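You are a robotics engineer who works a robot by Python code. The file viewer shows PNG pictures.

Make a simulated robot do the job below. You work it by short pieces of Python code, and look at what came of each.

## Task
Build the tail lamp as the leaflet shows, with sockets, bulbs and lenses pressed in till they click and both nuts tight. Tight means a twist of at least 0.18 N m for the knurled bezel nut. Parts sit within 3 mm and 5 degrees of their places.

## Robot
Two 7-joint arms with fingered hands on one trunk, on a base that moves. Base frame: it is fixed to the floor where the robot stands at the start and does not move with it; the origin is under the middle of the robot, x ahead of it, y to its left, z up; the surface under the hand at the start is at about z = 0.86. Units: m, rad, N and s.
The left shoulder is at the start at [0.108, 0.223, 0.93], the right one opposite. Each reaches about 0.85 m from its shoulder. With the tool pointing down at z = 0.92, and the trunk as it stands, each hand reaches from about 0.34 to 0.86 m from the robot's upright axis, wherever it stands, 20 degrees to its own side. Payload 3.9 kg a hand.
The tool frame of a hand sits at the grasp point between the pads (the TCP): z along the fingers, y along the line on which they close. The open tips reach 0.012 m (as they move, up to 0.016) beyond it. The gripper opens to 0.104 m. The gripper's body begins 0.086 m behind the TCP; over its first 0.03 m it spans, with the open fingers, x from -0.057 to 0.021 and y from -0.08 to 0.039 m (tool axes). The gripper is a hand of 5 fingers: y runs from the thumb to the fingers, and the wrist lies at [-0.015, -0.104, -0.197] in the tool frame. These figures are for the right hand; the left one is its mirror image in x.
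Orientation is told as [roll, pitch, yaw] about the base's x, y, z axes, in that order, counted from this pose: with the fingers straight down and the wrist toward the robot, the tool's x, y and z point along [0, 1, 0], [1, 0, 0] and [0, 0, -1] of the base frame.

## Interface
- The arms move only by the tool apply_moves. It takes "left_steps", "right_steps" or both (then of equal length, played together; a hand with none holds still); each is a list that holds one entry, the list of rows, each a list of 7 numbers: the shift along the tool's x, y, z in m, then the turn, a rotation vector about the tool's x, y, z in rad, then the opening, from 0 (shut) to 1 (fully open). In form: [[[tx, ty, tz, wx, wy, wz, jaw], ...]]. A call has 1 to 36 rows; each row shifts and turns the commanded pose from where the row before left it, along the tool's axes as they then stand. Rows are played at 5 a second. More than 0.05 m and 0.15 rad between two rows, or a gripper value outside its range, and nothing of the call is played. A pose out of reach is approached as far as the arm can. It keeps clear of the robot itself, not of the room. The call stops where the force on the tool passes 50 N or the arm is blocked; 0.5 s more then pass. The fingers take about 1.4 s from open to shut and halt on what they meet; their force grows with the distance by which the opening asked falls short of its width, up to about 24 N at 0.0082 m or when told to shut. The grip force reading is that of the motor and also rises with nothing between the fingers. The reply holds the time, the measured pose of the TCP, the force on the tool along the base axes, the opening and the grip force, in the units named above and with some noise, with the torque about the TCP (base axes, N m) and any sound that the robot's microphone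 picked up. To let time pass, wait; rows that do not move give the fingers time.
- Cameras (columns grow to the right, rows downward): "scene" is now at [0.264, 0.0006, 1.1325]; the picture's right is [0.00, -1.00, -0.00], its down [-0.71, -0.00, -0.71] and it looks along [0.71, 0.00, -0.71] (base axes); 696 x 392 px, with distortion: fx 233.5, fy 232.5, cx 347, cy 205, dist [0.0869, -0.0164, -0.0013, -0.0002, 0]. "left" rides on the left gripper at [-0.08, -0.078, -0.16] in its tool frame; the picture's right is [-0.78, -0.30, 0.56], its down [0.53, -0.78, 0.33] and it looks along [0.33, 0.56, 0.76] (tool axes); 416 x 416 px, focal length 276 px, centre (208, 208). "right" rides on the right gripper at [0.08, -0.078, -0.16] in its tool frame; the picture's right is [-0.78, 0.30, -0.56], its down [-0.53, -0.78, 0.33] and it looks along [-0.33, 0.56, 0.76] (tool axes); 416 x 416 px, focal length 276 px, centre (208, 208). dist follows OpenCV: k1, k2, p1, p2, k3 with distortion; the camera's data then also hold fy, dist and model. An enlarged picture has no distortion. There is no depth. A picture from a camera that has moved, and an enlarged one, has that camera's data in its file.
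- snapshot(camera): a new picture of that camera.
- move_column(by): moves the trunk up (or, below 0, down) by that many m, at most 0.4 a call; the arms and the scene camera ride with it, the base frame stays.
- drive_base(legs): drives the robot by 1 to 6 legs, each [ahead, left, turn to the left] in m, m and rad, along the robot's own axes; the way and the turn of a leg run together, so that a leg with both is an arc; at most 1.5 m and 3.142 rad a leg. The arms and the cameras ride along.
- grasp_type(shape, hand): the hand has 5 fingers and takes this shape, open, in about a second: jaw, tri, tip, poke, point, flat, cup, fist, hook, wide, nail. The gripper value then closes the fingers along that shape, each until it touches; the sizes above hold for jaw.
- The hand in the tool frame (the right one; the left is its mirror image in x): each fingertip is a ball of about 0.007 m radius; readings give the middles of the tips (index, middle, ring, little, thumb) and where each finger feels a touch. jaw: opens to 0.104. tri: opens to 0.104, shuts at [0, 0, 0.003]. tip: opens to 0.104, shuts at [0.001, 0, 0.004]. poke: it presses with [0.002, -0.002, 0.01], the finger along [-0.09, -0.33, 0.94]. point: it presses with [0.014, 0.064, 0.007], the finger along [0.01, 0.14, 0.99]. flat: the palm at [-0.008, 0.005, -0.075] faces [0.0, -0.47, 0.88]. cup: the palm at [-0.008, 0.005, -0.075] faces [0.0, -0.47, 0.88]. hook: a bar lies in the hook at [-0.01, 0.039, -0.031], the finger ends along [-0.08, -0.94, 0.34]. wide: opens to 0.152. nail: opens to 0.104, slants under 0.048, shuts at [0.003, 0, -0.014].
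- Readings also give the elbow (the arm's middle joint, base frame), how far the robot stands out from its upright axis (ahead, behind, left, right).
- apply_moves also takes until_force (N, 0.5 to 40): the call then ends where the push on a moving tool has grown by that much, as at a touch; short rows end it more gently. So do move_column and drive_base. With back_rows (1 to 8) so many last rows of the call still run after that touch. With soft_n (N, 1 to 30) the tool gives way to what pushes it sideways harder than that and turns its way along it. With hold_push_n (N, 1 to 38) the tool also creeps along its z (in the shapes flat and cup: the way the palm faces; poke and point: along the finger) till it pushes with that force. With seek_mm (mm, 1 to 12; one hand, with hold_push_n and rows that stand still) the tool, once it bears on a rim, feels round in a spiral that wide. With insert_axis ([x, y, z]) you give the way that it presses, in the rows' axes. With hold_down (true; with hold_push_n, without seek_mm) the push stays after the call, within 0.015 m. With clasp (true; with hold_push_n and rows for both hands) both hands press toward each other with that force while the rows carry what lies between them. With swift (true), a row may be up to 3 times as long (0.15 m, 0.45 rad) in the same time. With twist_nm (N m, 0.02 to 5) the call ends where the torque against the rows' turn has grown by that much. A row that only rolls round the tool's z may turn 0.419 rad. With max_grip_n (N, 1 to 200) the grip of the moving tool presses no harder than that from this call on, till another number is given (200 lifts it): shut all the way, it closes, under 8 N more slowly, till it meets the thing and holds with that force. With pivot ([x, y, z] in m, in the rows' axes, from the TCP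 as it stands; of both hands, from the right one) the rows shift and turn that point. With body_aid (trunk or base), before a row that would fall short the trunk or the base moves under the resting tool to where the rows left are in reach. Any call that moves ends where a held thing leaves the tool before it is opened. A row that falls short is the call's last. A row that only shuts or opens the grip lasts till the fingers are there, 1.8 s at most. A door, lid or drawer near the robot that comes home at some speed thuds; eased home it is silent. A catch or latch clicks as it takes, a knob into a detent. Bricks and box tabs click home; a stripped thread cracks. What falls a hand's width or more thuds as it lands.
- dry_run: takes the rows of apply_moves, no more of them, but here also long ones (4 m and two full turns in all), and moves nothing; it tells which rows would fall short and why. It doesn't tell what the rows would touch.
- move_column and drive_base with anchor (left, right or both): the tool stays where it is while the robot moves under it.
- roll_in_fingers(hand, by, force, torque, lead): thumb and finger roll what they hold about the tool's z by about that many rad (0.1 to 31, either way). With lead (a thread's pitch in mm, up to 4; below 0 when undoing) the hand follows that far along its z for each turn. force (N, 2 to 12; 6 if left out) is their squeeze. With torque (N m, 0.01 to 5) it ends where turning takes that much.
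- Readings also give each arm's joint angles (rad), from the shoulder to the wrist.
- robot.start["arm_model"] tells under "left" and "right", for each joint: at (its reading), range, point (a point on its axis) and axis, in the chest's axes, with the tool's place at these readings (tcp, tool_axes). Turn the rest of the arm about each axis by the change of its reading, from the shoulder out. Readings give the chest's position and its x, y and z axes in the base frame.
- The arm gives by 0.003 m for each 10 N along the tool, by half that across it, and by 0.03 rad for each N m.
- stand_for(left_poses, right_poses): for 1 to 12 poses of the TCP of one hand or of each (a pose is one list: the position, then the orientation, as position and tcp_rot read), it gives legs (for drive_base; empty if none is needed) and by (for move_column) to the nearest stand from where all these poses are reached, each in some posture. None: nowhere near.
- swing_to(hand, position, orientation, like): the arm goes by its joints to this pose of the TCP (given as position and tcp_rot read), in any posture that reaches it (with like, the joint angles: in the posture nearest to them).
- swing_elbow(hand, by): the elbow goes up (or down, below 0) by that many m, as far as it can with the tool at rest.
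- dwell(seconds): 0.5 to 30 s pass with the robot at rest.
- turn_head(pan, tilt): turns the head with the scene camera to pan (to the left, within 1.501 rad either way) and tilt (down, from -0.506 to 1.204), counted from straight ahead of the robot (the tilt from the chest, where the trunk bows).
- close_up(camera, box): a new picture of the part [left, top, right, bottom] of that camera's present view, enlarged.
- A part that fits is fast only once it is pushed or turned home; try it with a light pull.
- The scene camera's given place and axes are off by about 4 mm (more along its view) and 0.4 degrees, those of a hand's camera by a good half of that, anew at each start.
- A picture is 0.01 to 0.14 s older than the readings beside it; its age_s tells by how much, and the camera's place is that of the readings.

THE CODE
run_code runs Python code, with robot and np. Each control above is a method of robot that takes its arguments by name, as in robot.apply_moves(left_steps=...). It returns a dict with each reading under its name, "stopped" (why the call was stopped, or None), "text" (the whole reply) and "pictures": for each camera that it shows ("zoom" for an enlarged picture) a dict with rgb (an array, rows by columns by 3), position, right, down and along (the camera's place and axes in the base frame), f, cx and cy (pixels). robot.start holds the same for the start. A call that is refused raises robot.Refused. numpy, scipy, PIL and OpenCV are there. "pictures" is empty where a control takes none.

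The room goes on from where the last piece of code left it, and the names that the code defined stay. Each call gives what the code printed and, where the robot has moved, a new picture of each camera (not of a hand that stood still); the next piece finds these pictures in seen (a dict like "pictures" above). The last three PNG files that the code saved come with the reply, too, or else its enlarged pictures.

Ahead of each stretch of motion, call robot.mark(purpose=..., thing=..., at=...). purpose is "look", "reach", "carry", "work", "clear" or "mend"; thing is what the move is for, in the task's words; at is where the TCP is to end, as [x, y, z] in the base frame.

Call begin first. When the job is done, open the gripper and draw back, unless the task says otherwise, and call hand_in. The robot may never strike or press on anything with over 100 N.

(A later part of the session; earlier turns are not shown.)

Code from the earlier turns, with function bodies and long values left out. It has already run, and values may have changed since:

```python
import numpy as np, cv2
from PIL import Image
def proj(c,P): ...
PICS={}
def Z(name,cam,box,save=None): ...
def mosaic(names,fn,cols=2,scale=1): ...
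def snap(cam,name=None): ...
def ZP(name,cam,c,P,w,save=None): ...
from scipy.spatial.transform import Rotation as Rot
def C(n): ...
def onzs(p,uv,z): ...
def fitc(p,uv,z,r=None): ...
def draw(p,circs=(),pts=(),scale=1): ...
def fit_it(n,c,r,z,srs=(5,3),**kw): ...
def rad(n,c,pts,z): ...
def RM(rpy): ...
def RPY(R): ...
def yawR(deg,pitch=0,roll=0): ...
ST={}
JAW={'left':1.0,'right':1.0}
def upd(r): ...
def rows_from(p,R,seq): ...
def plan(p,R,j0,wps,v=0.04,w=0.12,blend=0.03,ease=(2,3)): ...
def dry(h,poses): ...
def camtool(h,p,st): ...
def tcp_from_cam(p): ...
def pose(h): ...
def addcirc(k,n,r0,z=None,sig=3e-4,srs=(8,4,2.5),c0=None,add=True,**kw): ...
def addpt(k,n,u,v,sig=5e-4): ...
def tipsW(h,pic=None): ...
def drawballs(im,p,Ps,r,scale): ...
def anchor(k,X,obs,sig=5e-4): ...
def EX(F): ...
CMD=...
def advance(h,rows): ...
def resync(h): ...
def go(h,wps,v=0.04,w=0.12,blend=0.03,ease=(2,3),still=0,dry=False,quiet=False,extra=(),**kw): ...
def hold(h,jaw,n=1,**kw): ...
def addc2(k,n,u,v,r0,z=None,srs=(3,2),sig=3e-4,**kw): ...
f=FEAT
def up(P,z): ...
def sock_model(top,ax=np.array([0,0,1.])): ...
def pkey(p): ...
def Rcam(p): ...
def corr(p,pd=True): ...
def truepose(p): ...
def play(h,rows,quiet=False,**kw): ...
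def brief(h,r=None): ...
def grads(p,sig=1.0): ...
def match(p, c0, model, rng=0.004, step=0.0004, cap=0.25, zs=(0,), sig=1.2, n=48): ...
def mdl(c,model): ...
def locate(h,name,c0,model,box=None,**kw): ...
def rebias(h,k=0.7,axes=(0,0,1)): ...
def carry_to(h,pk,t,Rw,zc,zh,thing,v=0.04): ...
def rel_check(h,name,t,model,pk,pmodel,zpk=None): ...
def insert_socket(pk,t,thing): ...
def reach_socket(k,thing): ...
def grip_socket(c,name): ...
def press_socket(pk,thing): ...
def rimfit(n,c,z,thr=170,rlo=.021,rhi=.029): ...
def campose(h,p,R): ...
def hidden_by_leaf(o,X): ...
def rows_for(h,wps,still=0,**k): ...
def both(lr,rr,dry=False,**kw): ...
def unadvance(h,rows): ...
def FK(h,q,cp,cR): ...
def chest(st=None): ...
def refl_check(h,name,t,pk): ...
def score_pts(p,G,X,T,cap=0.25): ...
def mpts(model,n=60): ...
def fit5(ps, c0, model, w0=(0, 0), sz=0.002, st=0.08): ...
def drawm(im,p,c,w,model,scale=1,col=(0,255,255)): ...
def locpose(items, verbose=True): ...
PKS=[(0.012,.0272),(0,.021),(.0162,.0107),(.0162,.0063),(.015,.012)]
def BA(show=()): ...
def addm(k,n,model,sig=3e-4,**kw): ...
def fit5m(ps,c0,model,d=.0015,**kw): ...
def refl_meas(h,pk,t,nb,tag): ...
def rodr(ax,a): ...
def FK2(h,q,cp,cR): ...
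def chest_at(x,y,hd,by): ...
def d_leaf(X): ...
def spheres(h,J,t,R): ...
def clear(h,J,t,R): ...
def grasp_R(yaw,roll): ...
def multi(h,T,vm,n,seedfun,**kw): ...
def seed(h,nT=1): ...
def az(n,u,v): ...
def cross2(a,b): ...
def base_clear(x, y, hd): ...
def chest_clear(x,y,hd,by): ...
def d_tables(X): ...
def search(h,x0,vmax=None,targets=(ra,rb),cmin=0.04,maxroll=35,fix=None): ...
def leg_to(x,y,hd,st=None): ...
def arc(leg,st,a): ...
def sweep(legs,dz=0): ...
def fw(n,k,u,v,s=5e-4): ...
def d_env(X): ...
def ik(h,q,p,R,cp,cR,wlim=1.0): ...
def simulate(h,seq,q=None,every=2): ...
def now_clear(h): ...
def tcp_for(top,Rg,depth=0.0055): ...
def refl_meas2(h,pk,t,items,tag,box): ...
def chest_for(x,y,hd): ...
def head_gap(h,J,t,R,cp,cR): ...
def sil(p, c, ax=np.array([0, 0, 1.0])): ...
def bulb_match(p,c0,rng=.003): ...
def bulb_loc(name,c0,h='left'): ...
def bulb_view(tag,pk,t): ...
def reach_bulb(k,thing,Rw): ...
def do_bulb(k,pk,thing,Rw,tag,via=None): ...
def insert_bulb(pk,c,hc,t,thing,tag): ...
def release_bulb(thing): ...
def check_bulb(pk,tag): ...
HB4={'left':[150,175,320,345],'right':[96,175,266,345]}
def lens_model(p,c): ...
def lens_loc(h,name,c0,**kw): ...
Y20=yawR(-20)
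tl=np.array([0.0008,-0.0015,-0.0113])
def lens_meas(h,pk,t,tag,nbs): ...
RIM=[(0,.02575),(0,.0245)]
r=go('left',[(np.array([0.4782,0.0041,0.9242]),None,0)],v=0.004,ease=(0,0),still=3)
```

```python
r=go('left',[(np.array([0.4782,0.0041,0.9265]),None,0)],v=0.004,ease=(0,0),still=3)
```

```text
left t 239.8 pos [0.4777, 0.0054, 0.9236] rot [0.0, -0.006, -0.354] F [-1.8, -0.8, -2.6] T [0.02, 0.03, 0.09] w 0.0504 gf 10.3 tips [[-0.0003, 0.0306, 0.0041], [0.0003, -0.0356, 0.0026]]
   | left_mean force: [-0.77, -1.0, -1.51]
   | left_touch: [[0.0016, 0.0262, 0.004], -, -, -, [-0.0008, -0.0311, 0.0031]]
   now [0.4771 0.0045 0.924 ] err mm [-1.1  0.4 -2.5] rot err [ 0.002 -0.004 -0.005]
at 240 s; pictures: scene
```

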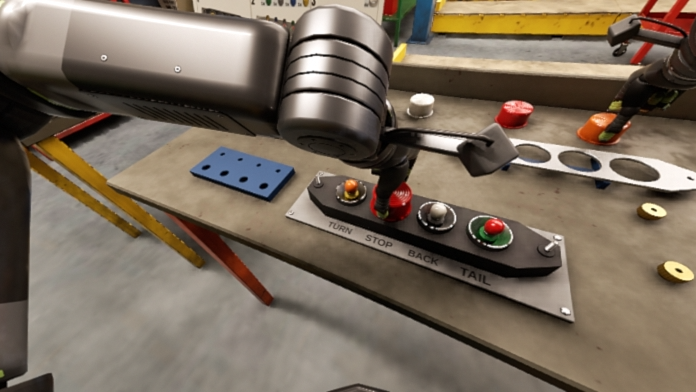

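```python
tR=np.array([0.001,-0.0005,-0.0105])
for yw in (0,10):
    Rw=yawR(yw); off=Rw@tR; off[2]=0; tg=f['hy']-off
    rr=rows_for('right',[(up(CMD['right'][0],0.985),None,0),(up(tg,0.985),Rw,0),(up(tg,0.962),Rw,0)],v=0.04,blend=[0.045,0.03],ease=(3,4),still=1)
    print(yw,len(rr),robot.dry_run(right_steps=[rr])['text'])
JAW['left']=0.7
lr=rows_for('left',[(up(CMD['left'][0],0.985),None,0.7),(np.array([0.50,0.36,1.0]),yawR(0),0.7)],v=0.04,blend=0.03,ease=(3,3))
JAW['left']=0
print(len(lr),robot.dry_run(left_steps=[lr])['text'])
```

```text
0 21 right hand would fall short: row 17, 18, 19, 20 (row 17: the arm would meet the other arm; short by 0.027 m and 0.017 rad; the last pose is in reach with the trunk moved by 0.2 m; with body_aid the robot looks for a place from which the rows are in reach)
right fingertips at the last pose, as now bent (base frame): [[0.528, 0.072, 0.956], [0.494, 0.063, 1.019], [0.492, 0.047, 1.026], [0.491, 0.035, 1.03], [0.46, 0.072, 0.957]]
10 21 right hand would fall short: row 17, 18, 19, 20 (row 17: the arm would meet the other arm; short by 0.014 m and 0.017 rad; the last pose is in reach with the trunk moved by 0.2 m; with body_aid the robot looks for a place from which the rows are in reach)
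right fingertips at the last pose, as now bent (base frame): [[0.528, 0.078, 0.956], [0.496, 0.063, 1.019], [0.497, 0.047, 1.026], [0.498, 0.035, 1.03], [0.461, 0.066, 0.957]]
14 every row is in reach
left fingertips at the last pose, as now bent (base frame): [[0.53, 0.361, 0.994], [0.496, 0.37, 1.055], [0.494, 0.387, 1.062], [0.493, 0.398, 1.067], [0.463, 0.361, 0.994]]
at 240 s; pictures: scene
```

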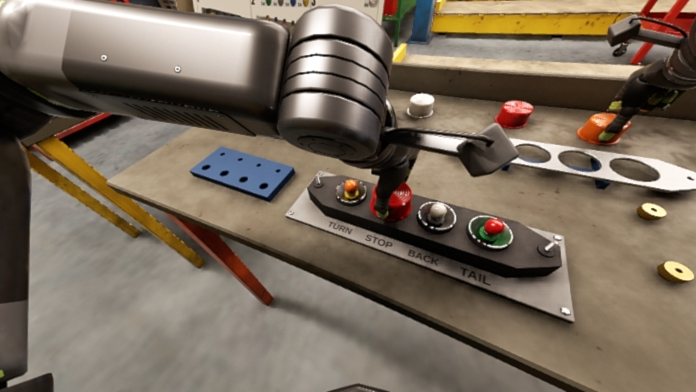

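```python
YRh=yawR(5); off=YRh@tR; off[2]=0; tg=f['hy']-off
wr=[(up(CMD['right'][0],0.985),None,0),(up(tg,0.985),YRh,0),(up(tg,0.962),YRh,0)]
wl=[(up(CMD['left'][0],0.99),None,0.7),(np.array([0.50,0.35,1.0]),yawR(-5),0.7)]
rr=rows_for('right',wr,v=0.04,blend=[0.045,0.03],ease=(3,4),still=1)
JAW['left']=0.7
lr=rows_for('left',wl,v=0.04,blend=0.03,ease=(3,3))
JAW['left']=0
both(lr,rr,dry=True)
simulate('left',plan(*CMD['left'],0.7,wl,0.04,0.12,0.03,(3,3)))
simulate('right',plan(*CMD['right'],0,wr,0.04,0.12,[0.045,0.03],(3,4)))
```

```text
21 every row is in reach
left fingertips at the last pose, as now bent (base frame): [[0.531, 0.348, 0.994], [0.497, 0.36, 1.056], [0.497, 0.377, 1.063], [0.497, 0.388, 1.068], [0.464, 0.354, 0.995]]
right fingertips at the last pose, as now bent (base frame): [[0.528, 0.075, 0.956], [0.495, 0.063, 1.019], [0.494, 0.047, 1.026], [0.494, 0.035, 1.03], [0.46, 0.069, 0.957]]
0 [0.478 0.004 0.936] err 0.0 q [ 2.3  0.5 -1.6  2.1  1.4 -1.3  1.3] elb [0.37 0.36 1.14] env 0.178 2 tips 0.174 tab 0.097 0.185
2 [0.479 0.013 0.984] err 0.0 q [ 2.4  0.5 -1.6  2.   1.6 -1.4  1.3] elb [0.35 0.36 1.16] env 0.193 2 tips 0.189 tab 0.145 0.217
4 [0.484 0.091 0.993] err 0.0 q [ 2.4  0.7 -1.6  2.1  1.6 -1.4  1.2] elb [0.32 0.42 1.14] env 0.18 2 tips 0.176 tab 0.154 0.225
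6 [0.489 0.171 0.995] err 0.0 q [ 2.4  1.  -1.6  2.1  1.6 -1.5  1. ] elb [0.28 0.48 1.11] env 0.185 2 tips 0.182 tab 0.156 0.235
8 [0.494 0.25  0.997] err 0.0 q [ 2.4  1.1 -1.6  2.1  1.6 -1.5  0.8] elb [0.23 0.51 1.08] env 0.191 2 tips 0.188 tab 0.158 0.245
10 [0.498 0.32  0.999] err 0.0 q [ 2.4  1.3 -1.6  2.   1.6 -1.5  0.6] elb [0.2  0.53 1.06] env 0.196 2 tips 0.193 tab 0.16 0.247
12 [0.5  0.35 1.  ] err 0.0 q [ 2.4  1.3 -1.6  2.   1.6 -1.5  0.6] elb [0.19 0.54 1.05] env 0.199 2 tips 0.195 tab 0.161 0.247
0 [ 0.753 -0.395  0.894] err 0.0 q [ 1.9  0.7 -1.3  1.  -2.1  1.3 -2.5] elb [ 0.36 -0.42  1.01] env 0.039 2 tips 0.055 tab 0.055 0.076
2 [ 0.753 -0.395  0.942] err 0.0 q [ 1.9  0.6 -1.2  0.9 -2.1  1.4 -2.6] elb [ 0.37 -0.41  1.03] env 0.059 2 tips 0.056 tab 0.103 0.091
4 [ 0.728 -0.351  0.985] err 0.0 q [ 2.   0.7 -1.2  1.  -2.1  1.5 -2.6] elb [ 0.36 -0.41  1.05] env 0.114 2 tips 0.103 tab 0.146 0.1
6 [ 0.691 -0.284  0.985] err 0.0 q [ 2.   0.7 -1.2  1.3 -2.   1.6 -2.4] elb [ 0.36 -0.42  1.04] env 0.155 2 tips 0.152 tab 0.146 0.098
8 [ 0.654 -0.217  0.985] err 0.0 q [ 2.   0.7 -1.2  1.5 -2.   1.7 -2.2] elb [ 0.37 -0.41  1.04] env 0.201 2 tips 0.203 tab 0.146 0.098
10 [ 0.617 -0.149  0.985] err 0.0 q [ 2.   0.6 -1.2  1.6 -2.   1.7 -2.1] elb [ 0.38 -0.39  1.05] env 0.213 2 tips 0.216 tab 0.146 0.099
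12 [ 0.58  -0.082  0.985] err 0.0 q [ 2.   0.5 -1.2  1.7 -2.   1.8 -2. ] elb [ 0.39 -0.36  1.06] env 0.166 2 tips 0.167 tab 0.146 0.101
14 [ 0.543 -0.015  0.985] err 0.0 q [ 2.   0.3 -1.2  1.8 -1.9  1.8 -1.8] elb [ 0.41 -0.31  1.07] env 0.143 2 tips 0.142 tab 0.146 0.105
16 [0.51  0.046 0.985] err 0.0 q [ 2.1  0.2 -1.2  1.7 -1.9  1.9 -1.8] elb [ 0.42 -0.26  1.08] env 0.152 2 tips 0.149 tab 0.146 0.109
18 [0.495 0.072 0.97 ] err 0.0 q [ 2.   0.1 -1.2  1.8 -1.9  1.9 -1.7] elb [ 0.42 -0.24  1.07] env 0.158 2 tips 0.154 tab 0.131 0.108
19 [0.495 0.073 0.962] err 0.0 q [ 2.   0.1 -1.2  1.8 -2.   1.8 -1.7] elb [ 0.42 -0.24  1.07] env 0.155 2 tips 0.151 tab 0.123 0.106
at 240 s; pictures: scene
```

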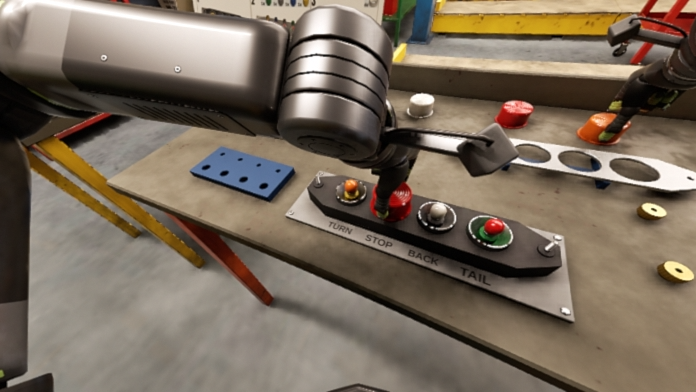

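```python
robot.mark(purpose='clear',thing='red lens on STOP',at=[0.50,0.35,1.0])
r=play('left',[[0,0,0.0015,0,0,0,0.4],[0,0,0,0,0,0,0.7],[0,0,0,0,0,0,0.7]][1:2])
robot.mark(purpose='carry',thing='orange lens to the TURN pocket',at=[float(x) for x in up(tg,0.962)])
lr=rows_for('left',[(up(CMD['left'][0],0.99),None,0.7),(np.array([0.50,0.35,1.0]),yawR(-5),0.7)],v=0.04,blend=0.03,ease=(3,3))
r=both(lr,rr)
```

```text
left t 241.4 pos [0.478, 0.0048, 0.9241] rot [0.0, -0.007, -0.354] F [0.8, -0.3, -0.6] T [-0.04, -0.03, 0.01] w 0.0749 gf 0.0 tips [[0.0, 0.0421, 0.0044], [0.0001, -0.0451, 0.0025]]
   | left_mean force: [-0.62, -0.18, -0.66]
   now [0.4787 0.0037 0.9257] err mm [ 0.5 -0.4 -0.8] rot err [ 0.    -0.006 -0.007]
left t 246.9 pos [0.4982, 0.3504, 0.9991] rot [-0.001, -0.005, -0.088] F [0.0, 0.4, -0.6] T [-0.01, 0.03, 0.03] w 0.0749 gf 0.0 tips [[0.0, 0.0421, 0.0044], [0.0001, -0.0451, 0.0025]]
   now [0.4996 0.35   1.0003] err mm [-0.4  0.   0.3] rot err [ 0.    -0.005 -0.001]
right t 246.9 pos [0.4957, 0.0728, 0.9586] rot [-0.001, 0.002, 0.085] F [-0.6, 1.1, 0.3] T [-0.02, -0.01, 0.02] w 0.0515 gf 9.9 tips [[-0.0002, 0.0317, 0.004], [0.0001, -0.0354, 0.0031]]
   | right_touch: [[0.001, 0.0277, 0.0041], -, -, -, [0.0014, -0.0309, 0.0029]]
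   now [0.4945 0.073  0.9633] err mm [-0.5  0.2  1.3] rot err [-0.001  0.003 -0.   ]
at 247 s; pictures: scene, right, left
```

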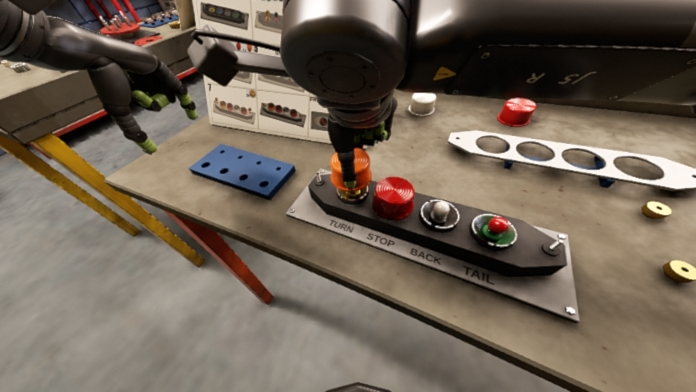

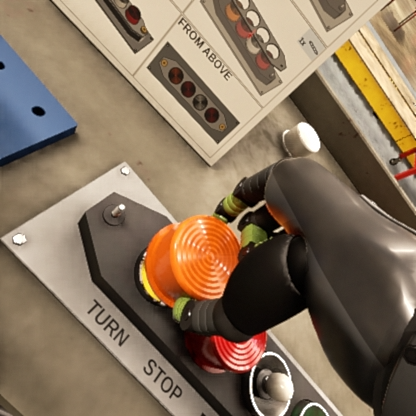

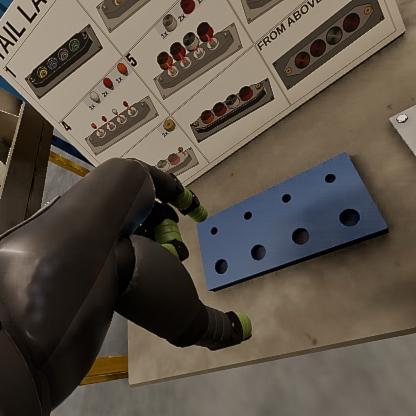

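```python
print(RIM,PKS,HB4)
b,tp=lens_meas('right','hy',tR,'ORa',[(up(f['hw'],.9102),RIM,120)])
```

```text
[(0, 0.02575), (0, 0.0245)] [(0.012, 0.0272), (0, 0.021), (0.0162, 0.0107), (0.0162, 0.0063), (0.015, 0.012)] {'left': [150, 175, 320, 345], 'right': [96, 175, 266, 345]}
   ORa0 off [ 0.3 -1.3  0. ] 0.68
pose error mm/mrad [-0.1  0.6 -0.6  0.2 -0.  -0.1] res 0.1
[0.4934 0.0761 0.9736] tilt [ 0.4 -0.1  0. ] 0.7 tool [ 0.0026 -0.0008 -0.0109] true tcp [0.4944 0.0736 0.9627] bottom - pocket [-0.0009  0.0026  0.0507] cmd [0.495  0.0728 0.962 ]
at 247 s; pictures: a.png
```

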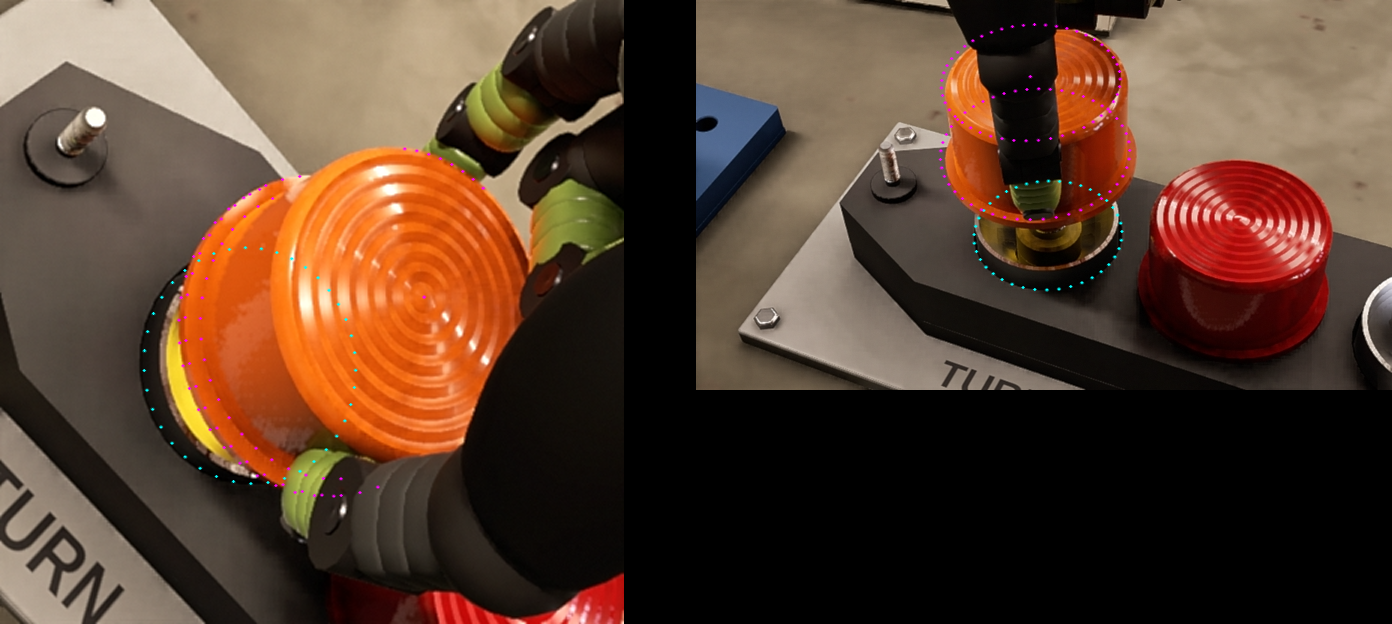

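```python
robot.mark(purpose='carry',thing='orange lens into the TURN pocket',at=[0.4958,0.0708,0.9235])
r=go('right',[(np.array([0.4958,0.0708,0.956]),None,0),(np.array([0.4958,0.0708,0.941]),None,0)],v=0.008,ease=(1,2),still=1,until_force=6)
tR=np.array([0.0022,-0.0008,-0.0109])
b,tp=lens_meas('right','hy',tR,'ORb',[(up(f['studL'],.9032),[(0,0.0098)],60)] if False else [(up(f['hw'],.9102),RIM,120)])
```

```text
right t 248.3 pos [0.4961, 0.0703, 0.9398] rot [-0.001, 0.0, 0.085] F [-0.1, 0.2, 0.1] T [0.0, 0.02, -0.04] w 0.0515 gf 9.6 tips [[-0.0002, 0.0317, 0.004], [0.0001, -0.0354, 0.0031]]
   | right_touch: [[0.0014, 0.0288, 0.004], -, -, -, [0.0025, -0.0301, 0.0033]]
   now [0.4954 0.0696 0.9427] err mm [-0.4 -1.2  1.7] rot err [-0.001  0.002 -0.001]
   ORb0 off [ 0.7 -1.4  0. ] 0.58
pose error mm/mrad [-0.5  0.5 -0.7  0.2 -0.  -0.1] res 0.1
[0.4938 0.0734 0.9524] tilt [-0.3 -0.8  0. ] 0.69 tool [ 0.0033 -0.0008 -0.0104] true tcp [0.4949 0.0701 0.942 ] bottom - pocket [-0.0002 -0.0005  0.0295] cmd [0.4958 0.0708 0.941 ]
at 248 s; pictures: scene, right, a.png
```

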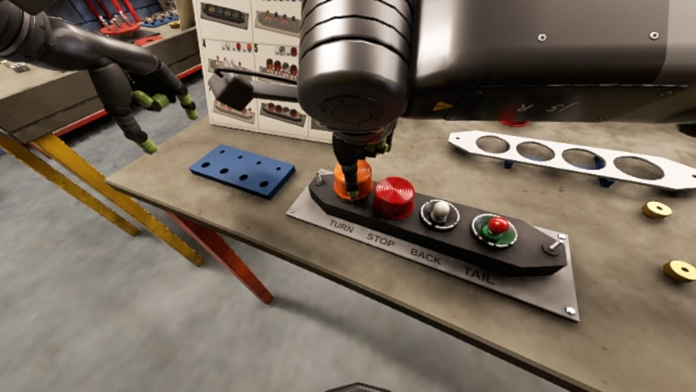

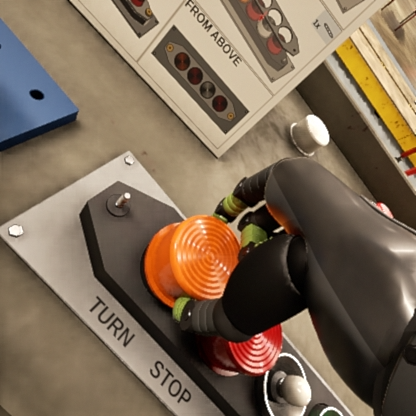

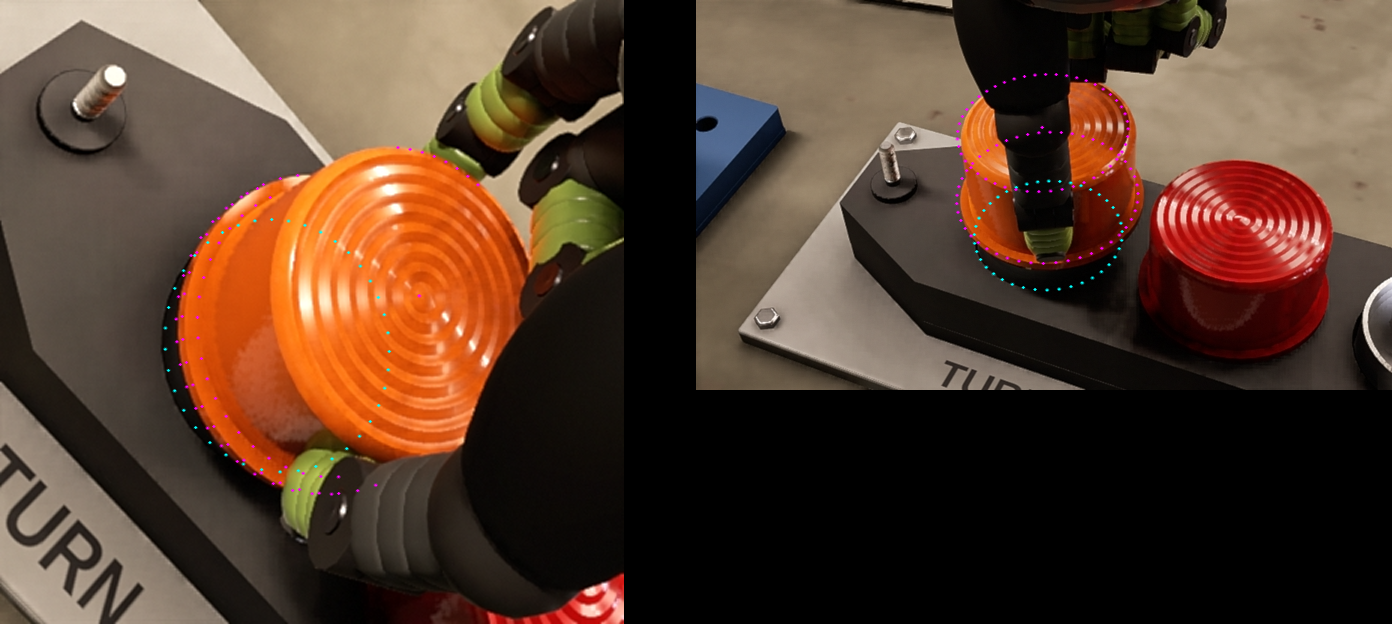

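```python
robot.mark(purpose='work',thing='orange lens into the TURN pocket',at=[0.4958,0.0712,0.9235])
r=go('right',[(np.array([0.4958,0.0713,0.937]),None,0),(np.array([0.4958,0.0713,0.918]),None,0)],v=0.004,ease=(0,2),until_force=12)
print(r.get('heard'),CMD['right'][0])
```

```text
right t 250.1 pos [0.4957, 0.0728, 0.9219] rot [0.002, -0.002, 0.089] F [-2.8, 0.4, 9.9] T [-0.02, 0.09, 0.0] w 0.0511 gf 9.8 tips [[-0.0005, 0.0314, 0.0034], [0.0006, -0.037, 0.0027]]
   | right_touch: [[0.0024, 0.0254, 0.0035], -, -, -, [0.0014, -0.0313, 0.003]]
   | heard: snap
   now [0.4944 0.0706 0.9228] err mm [-1.4 -0.7  4.8] rot err [0.002 0.001 0.002]
snap [0.4958 0.0713 0.918 ]
at 250 s; pictures: scene, right
```

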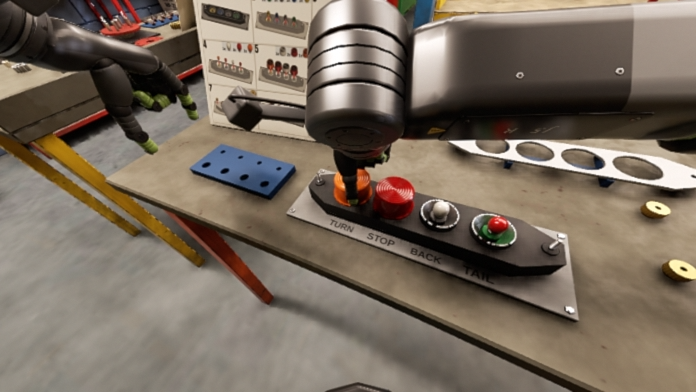

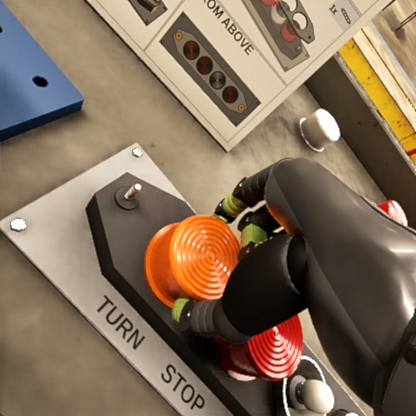

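```python
r=go('right',[(np.array([0.4950,0.0713,0.9275]),None,0)],v=0.005,ease=(0,0),still=3)
def P6(p,z,yw): return [float(p[0]),float(p[1]),z,0,0,float(np.radians(yw))]
for nm,ps in [('white25',[P6(f['lw'],.884,25),P6(f['lw'],.95,25)]),('white15',[P6(f['lw'],.884,15),P6(f['lw'],.95,15)]),('red',[P6(f['lr2'],.884,-5),P6(f['lr2'],.95,-5)]),
              ('all',[P6(f['lw'],.884,22),P6(f['lw'],.96,22),P6(f['lr2'],.884,-5),P6(f['hw'],.923,5),P6(f['hw'],.985,5),P6(f['hg'],.923,0),P6(f['hg'],.985,0)])]:
    s=robot.stand_for(right_poses=ps); print(nm,s['text'])
```

```text
right t 251.2 pos [0.4963, 0.0702, 0.9235] rot [-0.004, 0.001, 0.087] F [-0.4, 1.6, -7.5] T [-0.01, -0.03, 0.0] w 0.0509 gf 9.9 tips [[-0.0005, 0.0314, 0.0034], [0.0006, -0.037, 0.0027]]
   | right_mean force: [-0.14, 1.35, -5.85]
   | right_touch: [[0.0024, 0.0277, 0.0037], -, -, -, [0.0025, -0.0297, 0.0031]]
   now [0.4939 0.0698 0.9254] err mm [-1.1 -1.5 -2.1] rot err [-0.002  0.002 -0.   ]
white25 legs: [[0.225, 0.0, 0.0]]
by: 0.1
white15 legs: [[0.225, 0.0, 0.0]]
by: 0.1
red legs: [[0.15, 0.0, 0.0]]
by: 0.0
all legs: [[0.075, 0.15, 0.0], [0.0, 0.0, 0.524]]
by: -0.1
at 251 s; pictures: scene
```

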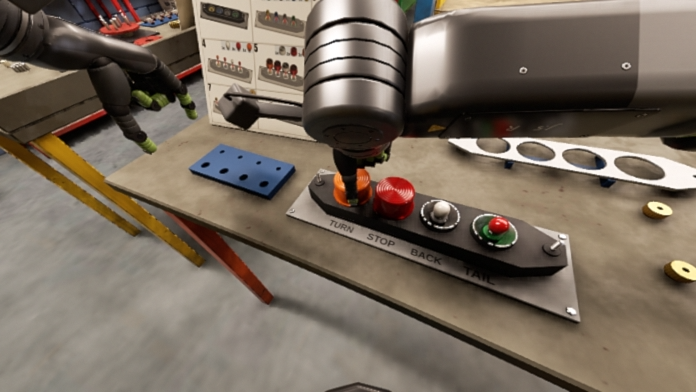

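```python
print(snap('scene')['position'], ST['chest position'])
JAW['right']=0.7
for yw in(-10,-20):
    wr=[(up(CMD['right'][0],0.975),None,0.7),(up(f['lr2'],0.955)+[-.02,0,0],yawR(yw),0.72),(up(f['lr2'],0.884),yawR(yw),0.72)]
    go('right',wr,dry=True)
simulate('right',plan(*CMD['right'],0.7,wr,0.04,0.12,0.03,(3,3)))
JAW['right']=0
cp,cR=chest()
for dx in(0.07,):
  for h,yws in(('right',(10,20,28)),('left',(-10,-20,-30))):
    for yw in yws:
      q=np.array(ST[h+'_joint angles']); p0,R0=CMD[h]
      for z in(0.884,0.95):
        for p,R,j in plan(p0+[dx,0,0],R0,0,[(up(f['lw'],z),yawR(yw),0)]): q=ik(h,q,p,R,cp+[dx,0,0],cR)
        J,t,Rt,_=FK2(h,q,cp+[dx,0,0],cR); a,b,c=clear(h,J,t,Rt)
        print(h,dx,yw,z,'err',np.linalg.norm(t-p).round(3),'q',q.round(2),'elb',J[3].round(2),'env',a.min().round(3),a.argmin(),'tips',c.min().round(3))
        q=np.array(ST[h+'_joint angles'])
```

```text
[0.2303 0.0202 1.191 ] [0.0682, 0.0031, 0.9982]
16 rows: every row is in reach
right fingertips at the last pose, as now bent (base frame): [[0.838, -0.257, 0.879], [0.804, -0.26, 0.942], [0.799, -0.275, 0.949], [0.796, -0.287, 0.953], [0.772, -0.244, 0.88]]
16 rows: every row is in reach
right fingertips at the last pose, as now bent (base frame): [[0.836, -0.262, 0.879], [0.802, -0.259, 0.942], [0.795, -0.273, 0.949], [0.79, -0.284, 0.953], [0.774, -0.238, 0.88]]
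0 [0.495 0.071 0.937] err 0.0 q [ 2.2  0.2 -1.5  1.8 -1.8  1.6 -1.6] elb [ 0.41 -0.25  1.11] env 0.143 2 tips 0.139 tab 0.098 0.121
2 [0.51  0.055 0.973] err 0.0 q [ 2.2  0.2 -1.4  1.7 -1.8  1.7 -1.6] elb [ 0.4  -0.26  1.12] env 0.147 2 tips 0.143 tab 0.134 0.128
4 [ 0.561 -0.001  0.97 ] err 0.0 q [ 2.2  0.3 -1.5  1.7 -1.8  1.6 -1.7] elb [ 0.39 -0.3   1.11] env 0.118 2 tips 0.117 tab 0.131 0.122
6 [ 0.612 -0.058  0.967] err 0.0 q [ 2.2  0.4 -1.5  1.6 -1.9  1.6 -1.9] elb [ 0.39 -0.33  1.1 ] env 0.128 2 tips 0.13 tab 0.128 0.117
8 [ 0.664 -0.115  0.963] err 0.0 q [ 2.2  0.5 -1.5  1.4 -1.9  1.5 -2. ] elb [ 0.39 -0.35  1.09] env 0.163 7 tips 0.175 tab 0.124 0.113
10 [ 0.715 -0.171  0.96 ] err 0.0 q [ 2.1  0.5 -1.5  1.2 -1.9  1.5 -2.1] elb [ 0.39 -0.35  1.08] env 0.147 2 tips 0.151 tab 0.121 0.11
12 [ 0.766 -0.228  0.956] err 0.0 q [ 2.1  0.4 -1.6  0.9 -1.9  1.4 -2.3] elb [ 0.4  -0.33  1.08] env 0.091 2 tips 0.088 tab 0.117 0.107
14 [ 0.799 -0.25   0.912] err 0.0 q [ 2.   0.3 -1.6  0.7 -1.9  1.3 -2.4] elb [ 0.41 -0.31  1.05] env 0.035 2 tips 0.047 tab 0.073 0.097
16 [ 0.807 -0.25   0.884] err 0.0 q [ 2.   0.3 -1.6  0.7 -1.9  1.2 -2.4] elb [ 0.41 -0.31  1.04] env 0.024 2 tips 0.039 tab 0.045 0.091
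right 0.07 10 0.884 err 0.0 q [ 1.97  0.13 -1.52  0.8  -1.83  1.15 -2.61] elb [ 0.5  -0.25  1.04] env 0.008 7 tips 0.058
right 0.07 10 0.95 err 0.0 q [ 2.06  0.07 -1.46  0.65 -1.78  1.24 -2.72] elb [ 0.49 -0.23  1.07] env 0.02 7 tips 0.061
right 0.07 20 0.884 err 0.0 q [ 1.95  0.15 -1.47  0.76 -1.75  1.12 -2.85] elb [ 0.5  -0.25  1.03] env 0.027 7 tips 0.062
right 0.07 20 0.95 err 0.0 q [ 2.05  0.08 -1.41  0.61 -1.7   1.21 -2.95] elb [ 0.49 -0.23  1.06] env 0.039 7 tips 0.064
right 0.07 28 0.884 err 0.003 q [ 1.98  0.17 -1.57  0.77 -1.57  1.05 -3.  ] elb [ 0.49 -0.26  1.04] env 0.041 7 tips 0.067
right 0.07 28 0.95 err 0.006 q [ 2.07  0.15 -1.52  0.72 -1.57  1.14 -3.  ] elb [ 0.49 -0.25  1.07] env 0.055 7 tips 0.073
left 0.07 -10 0.884 err 0.0 q [ 2.01 -0.17 -1.66  0.44  1.45 -1.11  0.51] elb [0.49 0.15 1.04] env 0.021 11 tips 0.055
left 0.07 -10 0.95 err 0.002 q [ 2.1  -0.32 -1.6   0.13  1.53 -1.18  0.31] elb [0.47 0.1  1.07] env 0.027 10 tips 0.06
left 0.07 -20 0.884 err 0.0 q [ 2.   -0.15 -1.61  0.44  1.53 -1.07  0.28] elb [0.49 0.15 1.04] env 0.002 11 tips 0.055
left 0.07 -20 0.95 err 0.003 q [ 2.09 -0.29 -1.56  0.13  1.61 -1.16  0.1 ] elb [0.47 0.11 1.07] env 0.015 10 tips 0.06
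left 0.07 -30 0.884 err 0.0 q [ 1.98 -0.16 -1.56  0.34  1.63 -1.07 -0.  ] elb [0.49 0.15 1.04] env -0.016 11 tips 0.056
left 0.07 -30 0.95 err 0.004 q [ 2.09 -0.26 -1.52  0.13  1.69 -1.15 -0.12] elb [0.48 0.12 1.07] env 0.003 10 tips 0.063
at 251 s; pictures: scene
```

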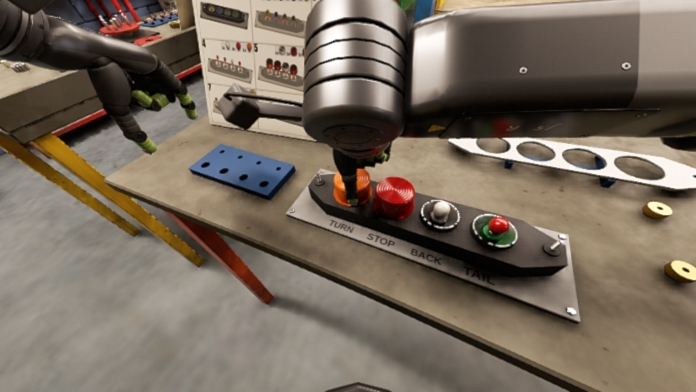

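```python
robot.mark(purpose='clear',thing='orange lens on TURN',at=[0.495,0.0713,0.975])
r=play('right',[[0,0,0.002,0,0,0,0.25],[0,0,0,0,0,0,0.7]])
YR2=yawR(-15)
robot.mark(purpose='reach',thing='red lens for TAIL',at=[float(x) for x in up(f['lr2'],0.884)])
wr=[(up(CMD['right'][0],0.975),None,0.7),(up(f['lr2'],0.955)+[-.012,0.008,0],YR2,0.72),(up(f['lr2'],0.917),YR2,0.72)]
r=go('right',wr,v=0.04,blend=[0.03,0.03],ease=(3,4),still=1)
c,t,im=lens_loc('right','LR2a',up(f['lr2'],0.8947)); Image.fromarray(np.array(im)).save('a.png')
```

```text
right t 252.9 pos [0.4959, 0.0694, 0.9225] rot [-0.002, 0.003, 0.086] F [-0.1, 0.3, -0.4] T [-0.02, 0.0, -0.04] w 0.0754 gf 0.1 tips [[0.0002, 0.0433, 0.0035], [-0.0001, -0.0447, 0.0027]]
   now [0.4945 0.0696 0.926 ] err mm [-0.5 -1.7  0.5] rot err [-0.001  0.003 -0.001]
right t 257.0 pos [0.8082, -0.252, 0.9171] rot [0.001, -0.004, -0.26] F [0.7, 0.9, -0.5] T [0.01, -0.03, 0.0] w 0.0773 gf 0.0 tips [[-0.0001, 0.0446, 0.0047], [-0.0001, -0.0447, 0.0027]]
   now [ 0.8075 -0.2519  0.919 ] err mm [ 0.7 -1.8  2. ] rot err [-0.    -0.002  0.001]
LR2a [ 0.8062 -0.2506  0.8947] 0.77 vs guess [-0.6 -0.5  0. ] in tool [ 0.9 -1.6 24.3]
at 257 s; pictures: scene, right, a.png
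```

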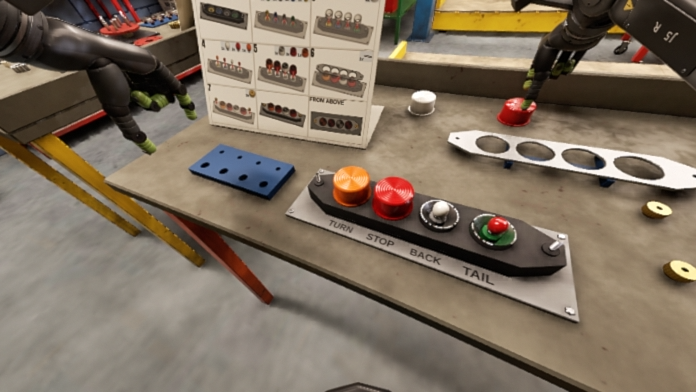

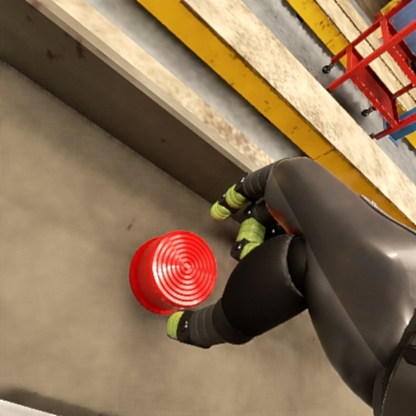

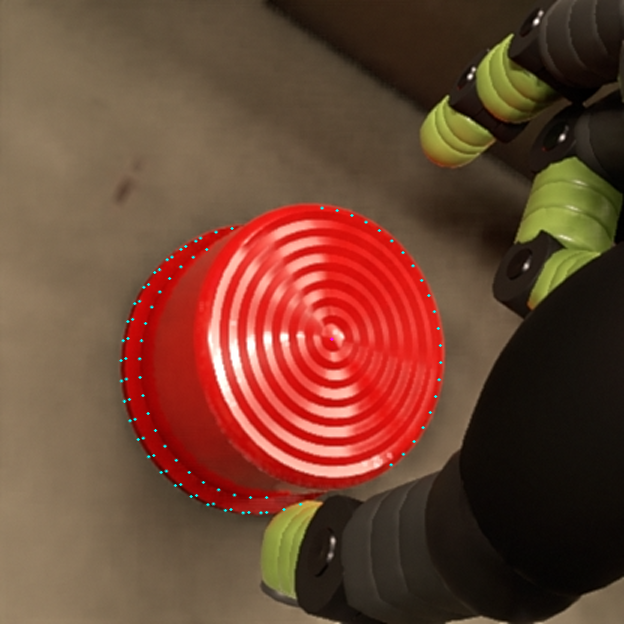

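```python
Z('S20_bz1','scene',[440,115,560,183]); Z('S20_bz2','scene',[560,130,696,207]); Z('S20_h1','scene',[285,150,435,235]); Z('S20_h2','scene',[440,190,590,275])
r=go('right',[(np.array([0.8060,-0.2500,0.905]),None,0.72),(np.array([0.8060,-0.2500,0.8835]),None,0.68)],v=0.015,ease=(1,2),still=1)
c,t,im=lens_loc('right','LR2b',np.array([0.8062,-0.2506,0.8947])); Image.fromarray(np.array(im)).save('a.png')
```

```text
right t 258.1 pos [0.8078, -0.2511, 0.8824] rot [-0.001, -0.002, -0.262] F [0.2, -0.2, 0.1] T [0.02, 0.01, 0.01] w 0.0725 gf 0.0 tips [[-0.0003, 0.0421, 0.0045], [-0.0005, -0.043, 0.003]]
   now [ 0.806  -0.2505  0.885 ] err mm [-0.  -0.5  1.5] rot err [-0.002 -0.     0.   ]
LR2b [ 0.8064 -0.2505  0.8947] 0.64 vs guess [0.2 0.1 0. ] in tool [ 0.1  0.4 -9.7]
at 258 s; pictures: scene, right, a.png
```

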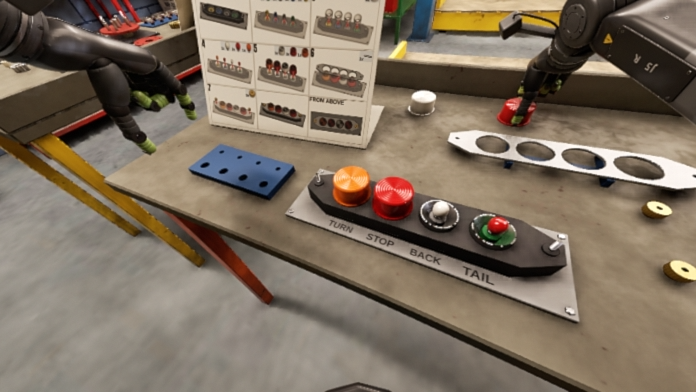

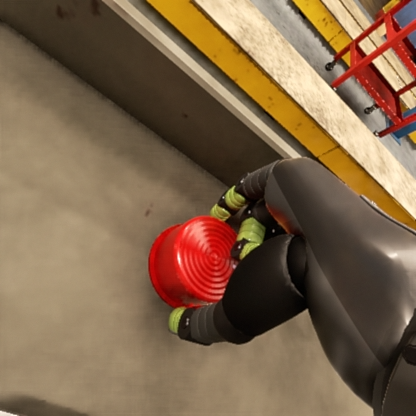

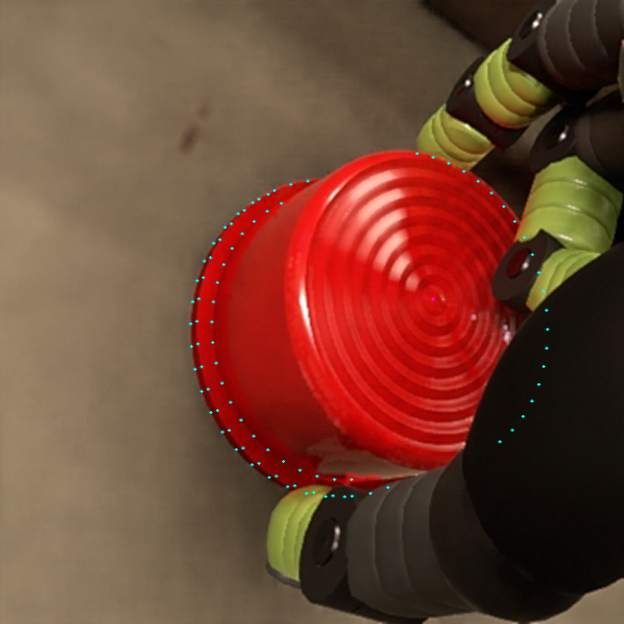

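```python
r=hold('right',0,1,max_grip_n=10)
c,t,im=lens_loc('right','LR2c',np.array([0.8062,-0.2506,0.8947])); Image.fromarray(np.array(im)).save('a.png'); tR=t
YRg=yawR(-10); off=YRg@tR; off[2]=0; tg=f['hg']-off
wr=[(up(CMD['right'][0],0.975)+[-.015,0,0],None,0),(up(tg,0.98),YRg,0),(up(tg,0.96),YRg,0)]
go('right',wr,v=0.04,blend=[0.045,0.02],ease=(3,4),dry=True)
```

```text
right t 259.8 pos [0.8078, -0.2511, 0.8828] rot [-0.001, -0.002, -0.262] F [-0.2, -0.5, 0.6] T [0.03, -0.02, 0.02] w 0.0505 gf 9.7 tips [[0.0005, 0.0308, 0.0042], [-0.0001, -0.0362, 0.0028]]
   | right_mean force: [0.17, 0.12, -0.03]
   | right_touch: [[0.0003, 0.0271, 0.0043], -, -, -, [-0.0017, -0.0298, 0.003]]
   now [ 0.8059 -0.2505  0.8855] err mm [-0.1 -0.5  2. ] rot err [-0.001  0.     0.   ]
LR2c [ 0.8053 -0.2505  0.8947] 0.6 vs guess [-0.9  0.1  0. ] in tool [-0.2 -0.6 -9.2]
16 rows: every row is in reach
right fingertips at the last pose, as now bent (base frame): [[0.474, -0.136, 0.954], [0.438, -0.138, 1.011], [0.433, -0.153, 1.019], [0.43, -0.164, 1.024], [0.408, -0.124, 0.955]]
at 260 s; pictures: scene, right, a.png
```

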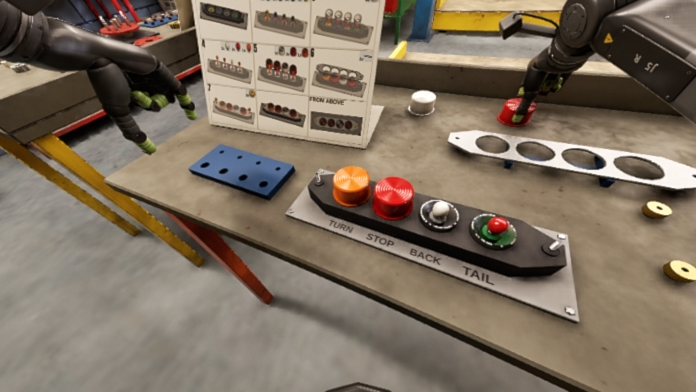

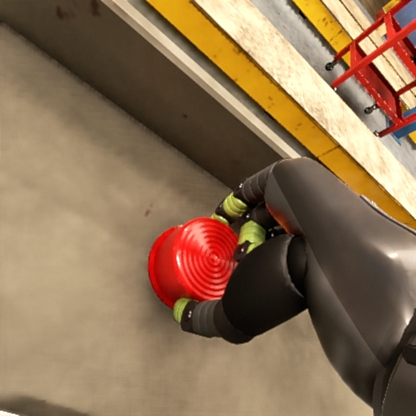

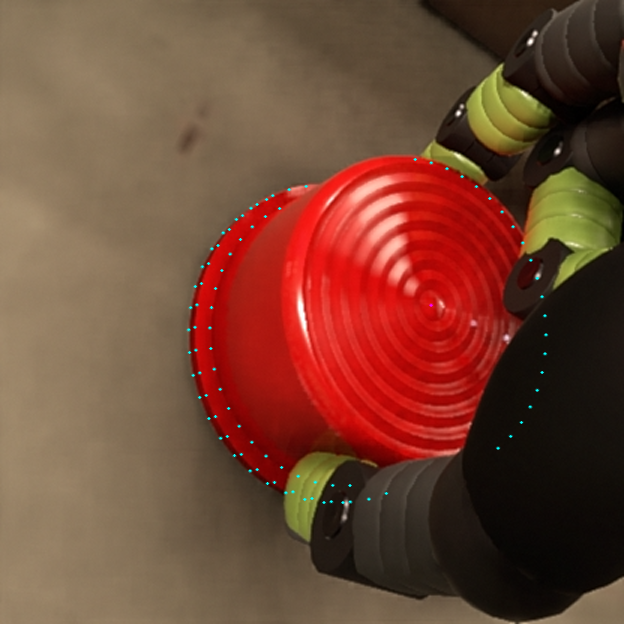

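```python
robot.mark(purpose='carry',thing='red lens to the TAIL pocket',at=[float(x) for x in up(tg,0.925)])
wr=[(up(CMD['right'][0],0.975)+[-.015,0,0],None,0),(up(tg,0.983),YRg,0),(up(tg,0.962),YRg,0)]
r=go('right',wr,v=0.04,blend=[0.045,0.02],ease=(3,4),still=1)
b,tp=lens_meas('right','hg',tR,'RTa',[(up(f['hw'],.9102),RIM,120)])
```

```text
right t 263.5 pos [0.4427, -0.129, 0.9599] rot [0.0, -0.004, -0.174] F [0.3, 0.1, -1.1] T [0.0, 0.03, 0.02] w 0.0499 gf 9.9 tips [[0.0005, 0.0308, 0.0042], [-0.0004, -0.0353, 0.0026]]
   | right_touch: [[-0.0003, 0.0271, 0.0035], -, -, -, [-0.0015, -0.0295, 0.0036]]
   now [ 0.4412 -0.1291  0.9624] err mm [-1.7  0.5  0.4] rot err [ 0.003 -0.002 -0.001]
   RTa0 off [-1.5  0.1  0. ] 0.89
pose error mm/mrad [ 1.3 -0.   0.4  0.  -0.1 -0.1] res 0.1
[ 0.443  -0.1274  0.972 ] tilt [-2.5  1.1  0. ] 0.66 tool [ 0.0018  0.0002 -0.0092] true tcp [ 0.4426 -0.1291  0.9628] bottom - pocket [0.     0.0008 0.0491] cmd [ 0.443  -0.1296  0.962 ]
at 263 s; pictures: scene, right, a.png
```

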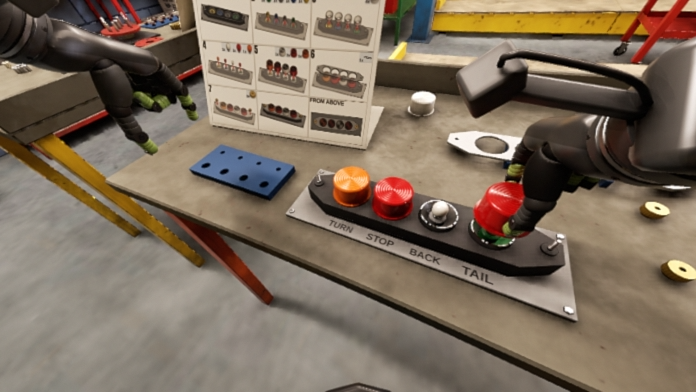

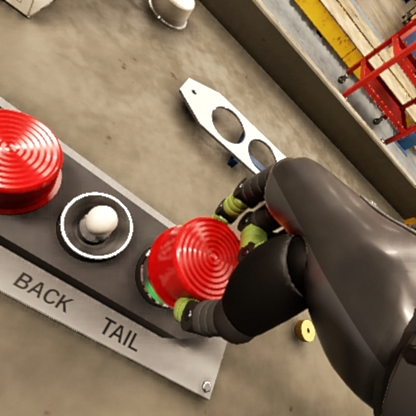

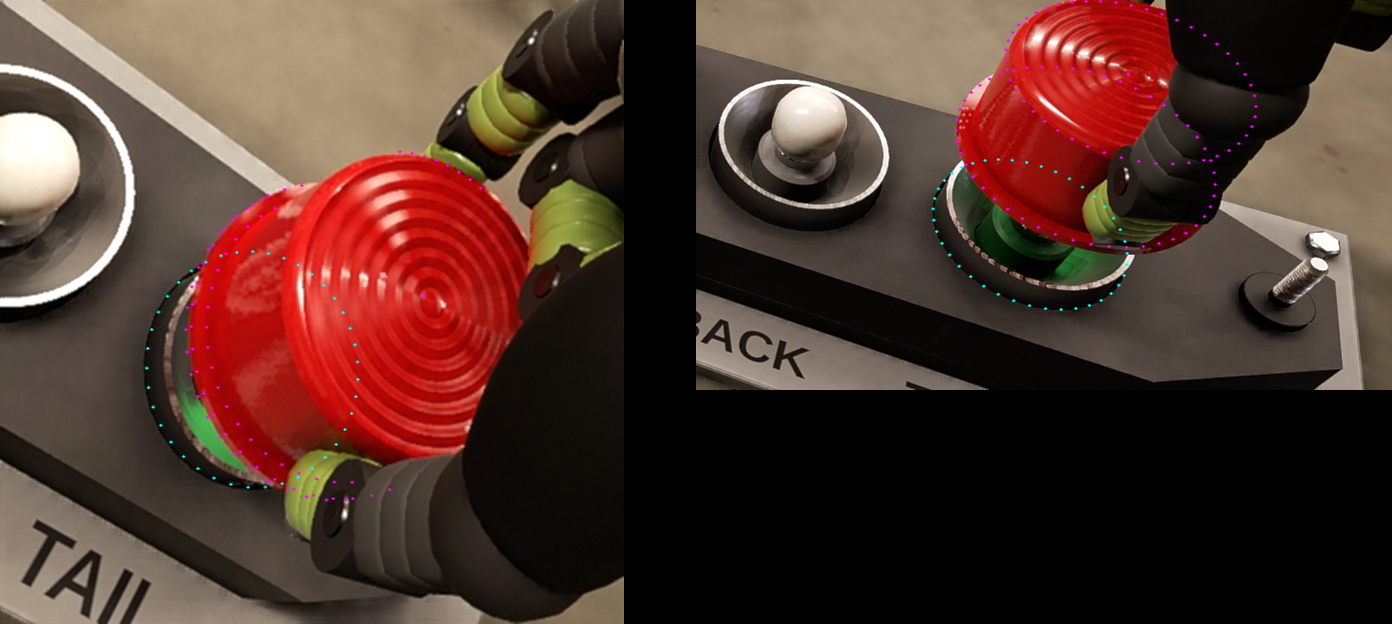

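```python
robot.mark(purpose='work',thing='red lens into the TAIL pocket',at=[0.4431,-0.130,0.925])
r=go('right',[(np.array([0.4432,-0.1300,0.955]),None,0),(np.array([0.4432,-0.1300,0.9195]),None,0)],v=0.005,ease=(1,2),until_force=12)
print(r.get('heard'),CMD['right'][0])
```

```text
right t 265.9 pos [0.4446, -0.1307, 0.9215] rot [0.003, -0.007, -0.173] F [-2.0, 1.6, 5.9] T [0.01, -0.01, -0.01] w 0.0499 gf 10.0 tips [[0.0002, 0.0294, 0.0042], [0.0003, -0.035, 0.0028]]
   | right_touch: [[-0.0005, 0.0268, 0.0045], -, -, -, [-0.0002, -0.0307, 0.0037]]
   | heard: snap
   now [ 0.443  -0.1298  0.9244] err mm [-0.2  0.2  4.9] rot err [ 0.002 -0.005  0.001]
snap [ 0.4432 -0.13    0.9195]
at 266 s; pictures: scene, right
```

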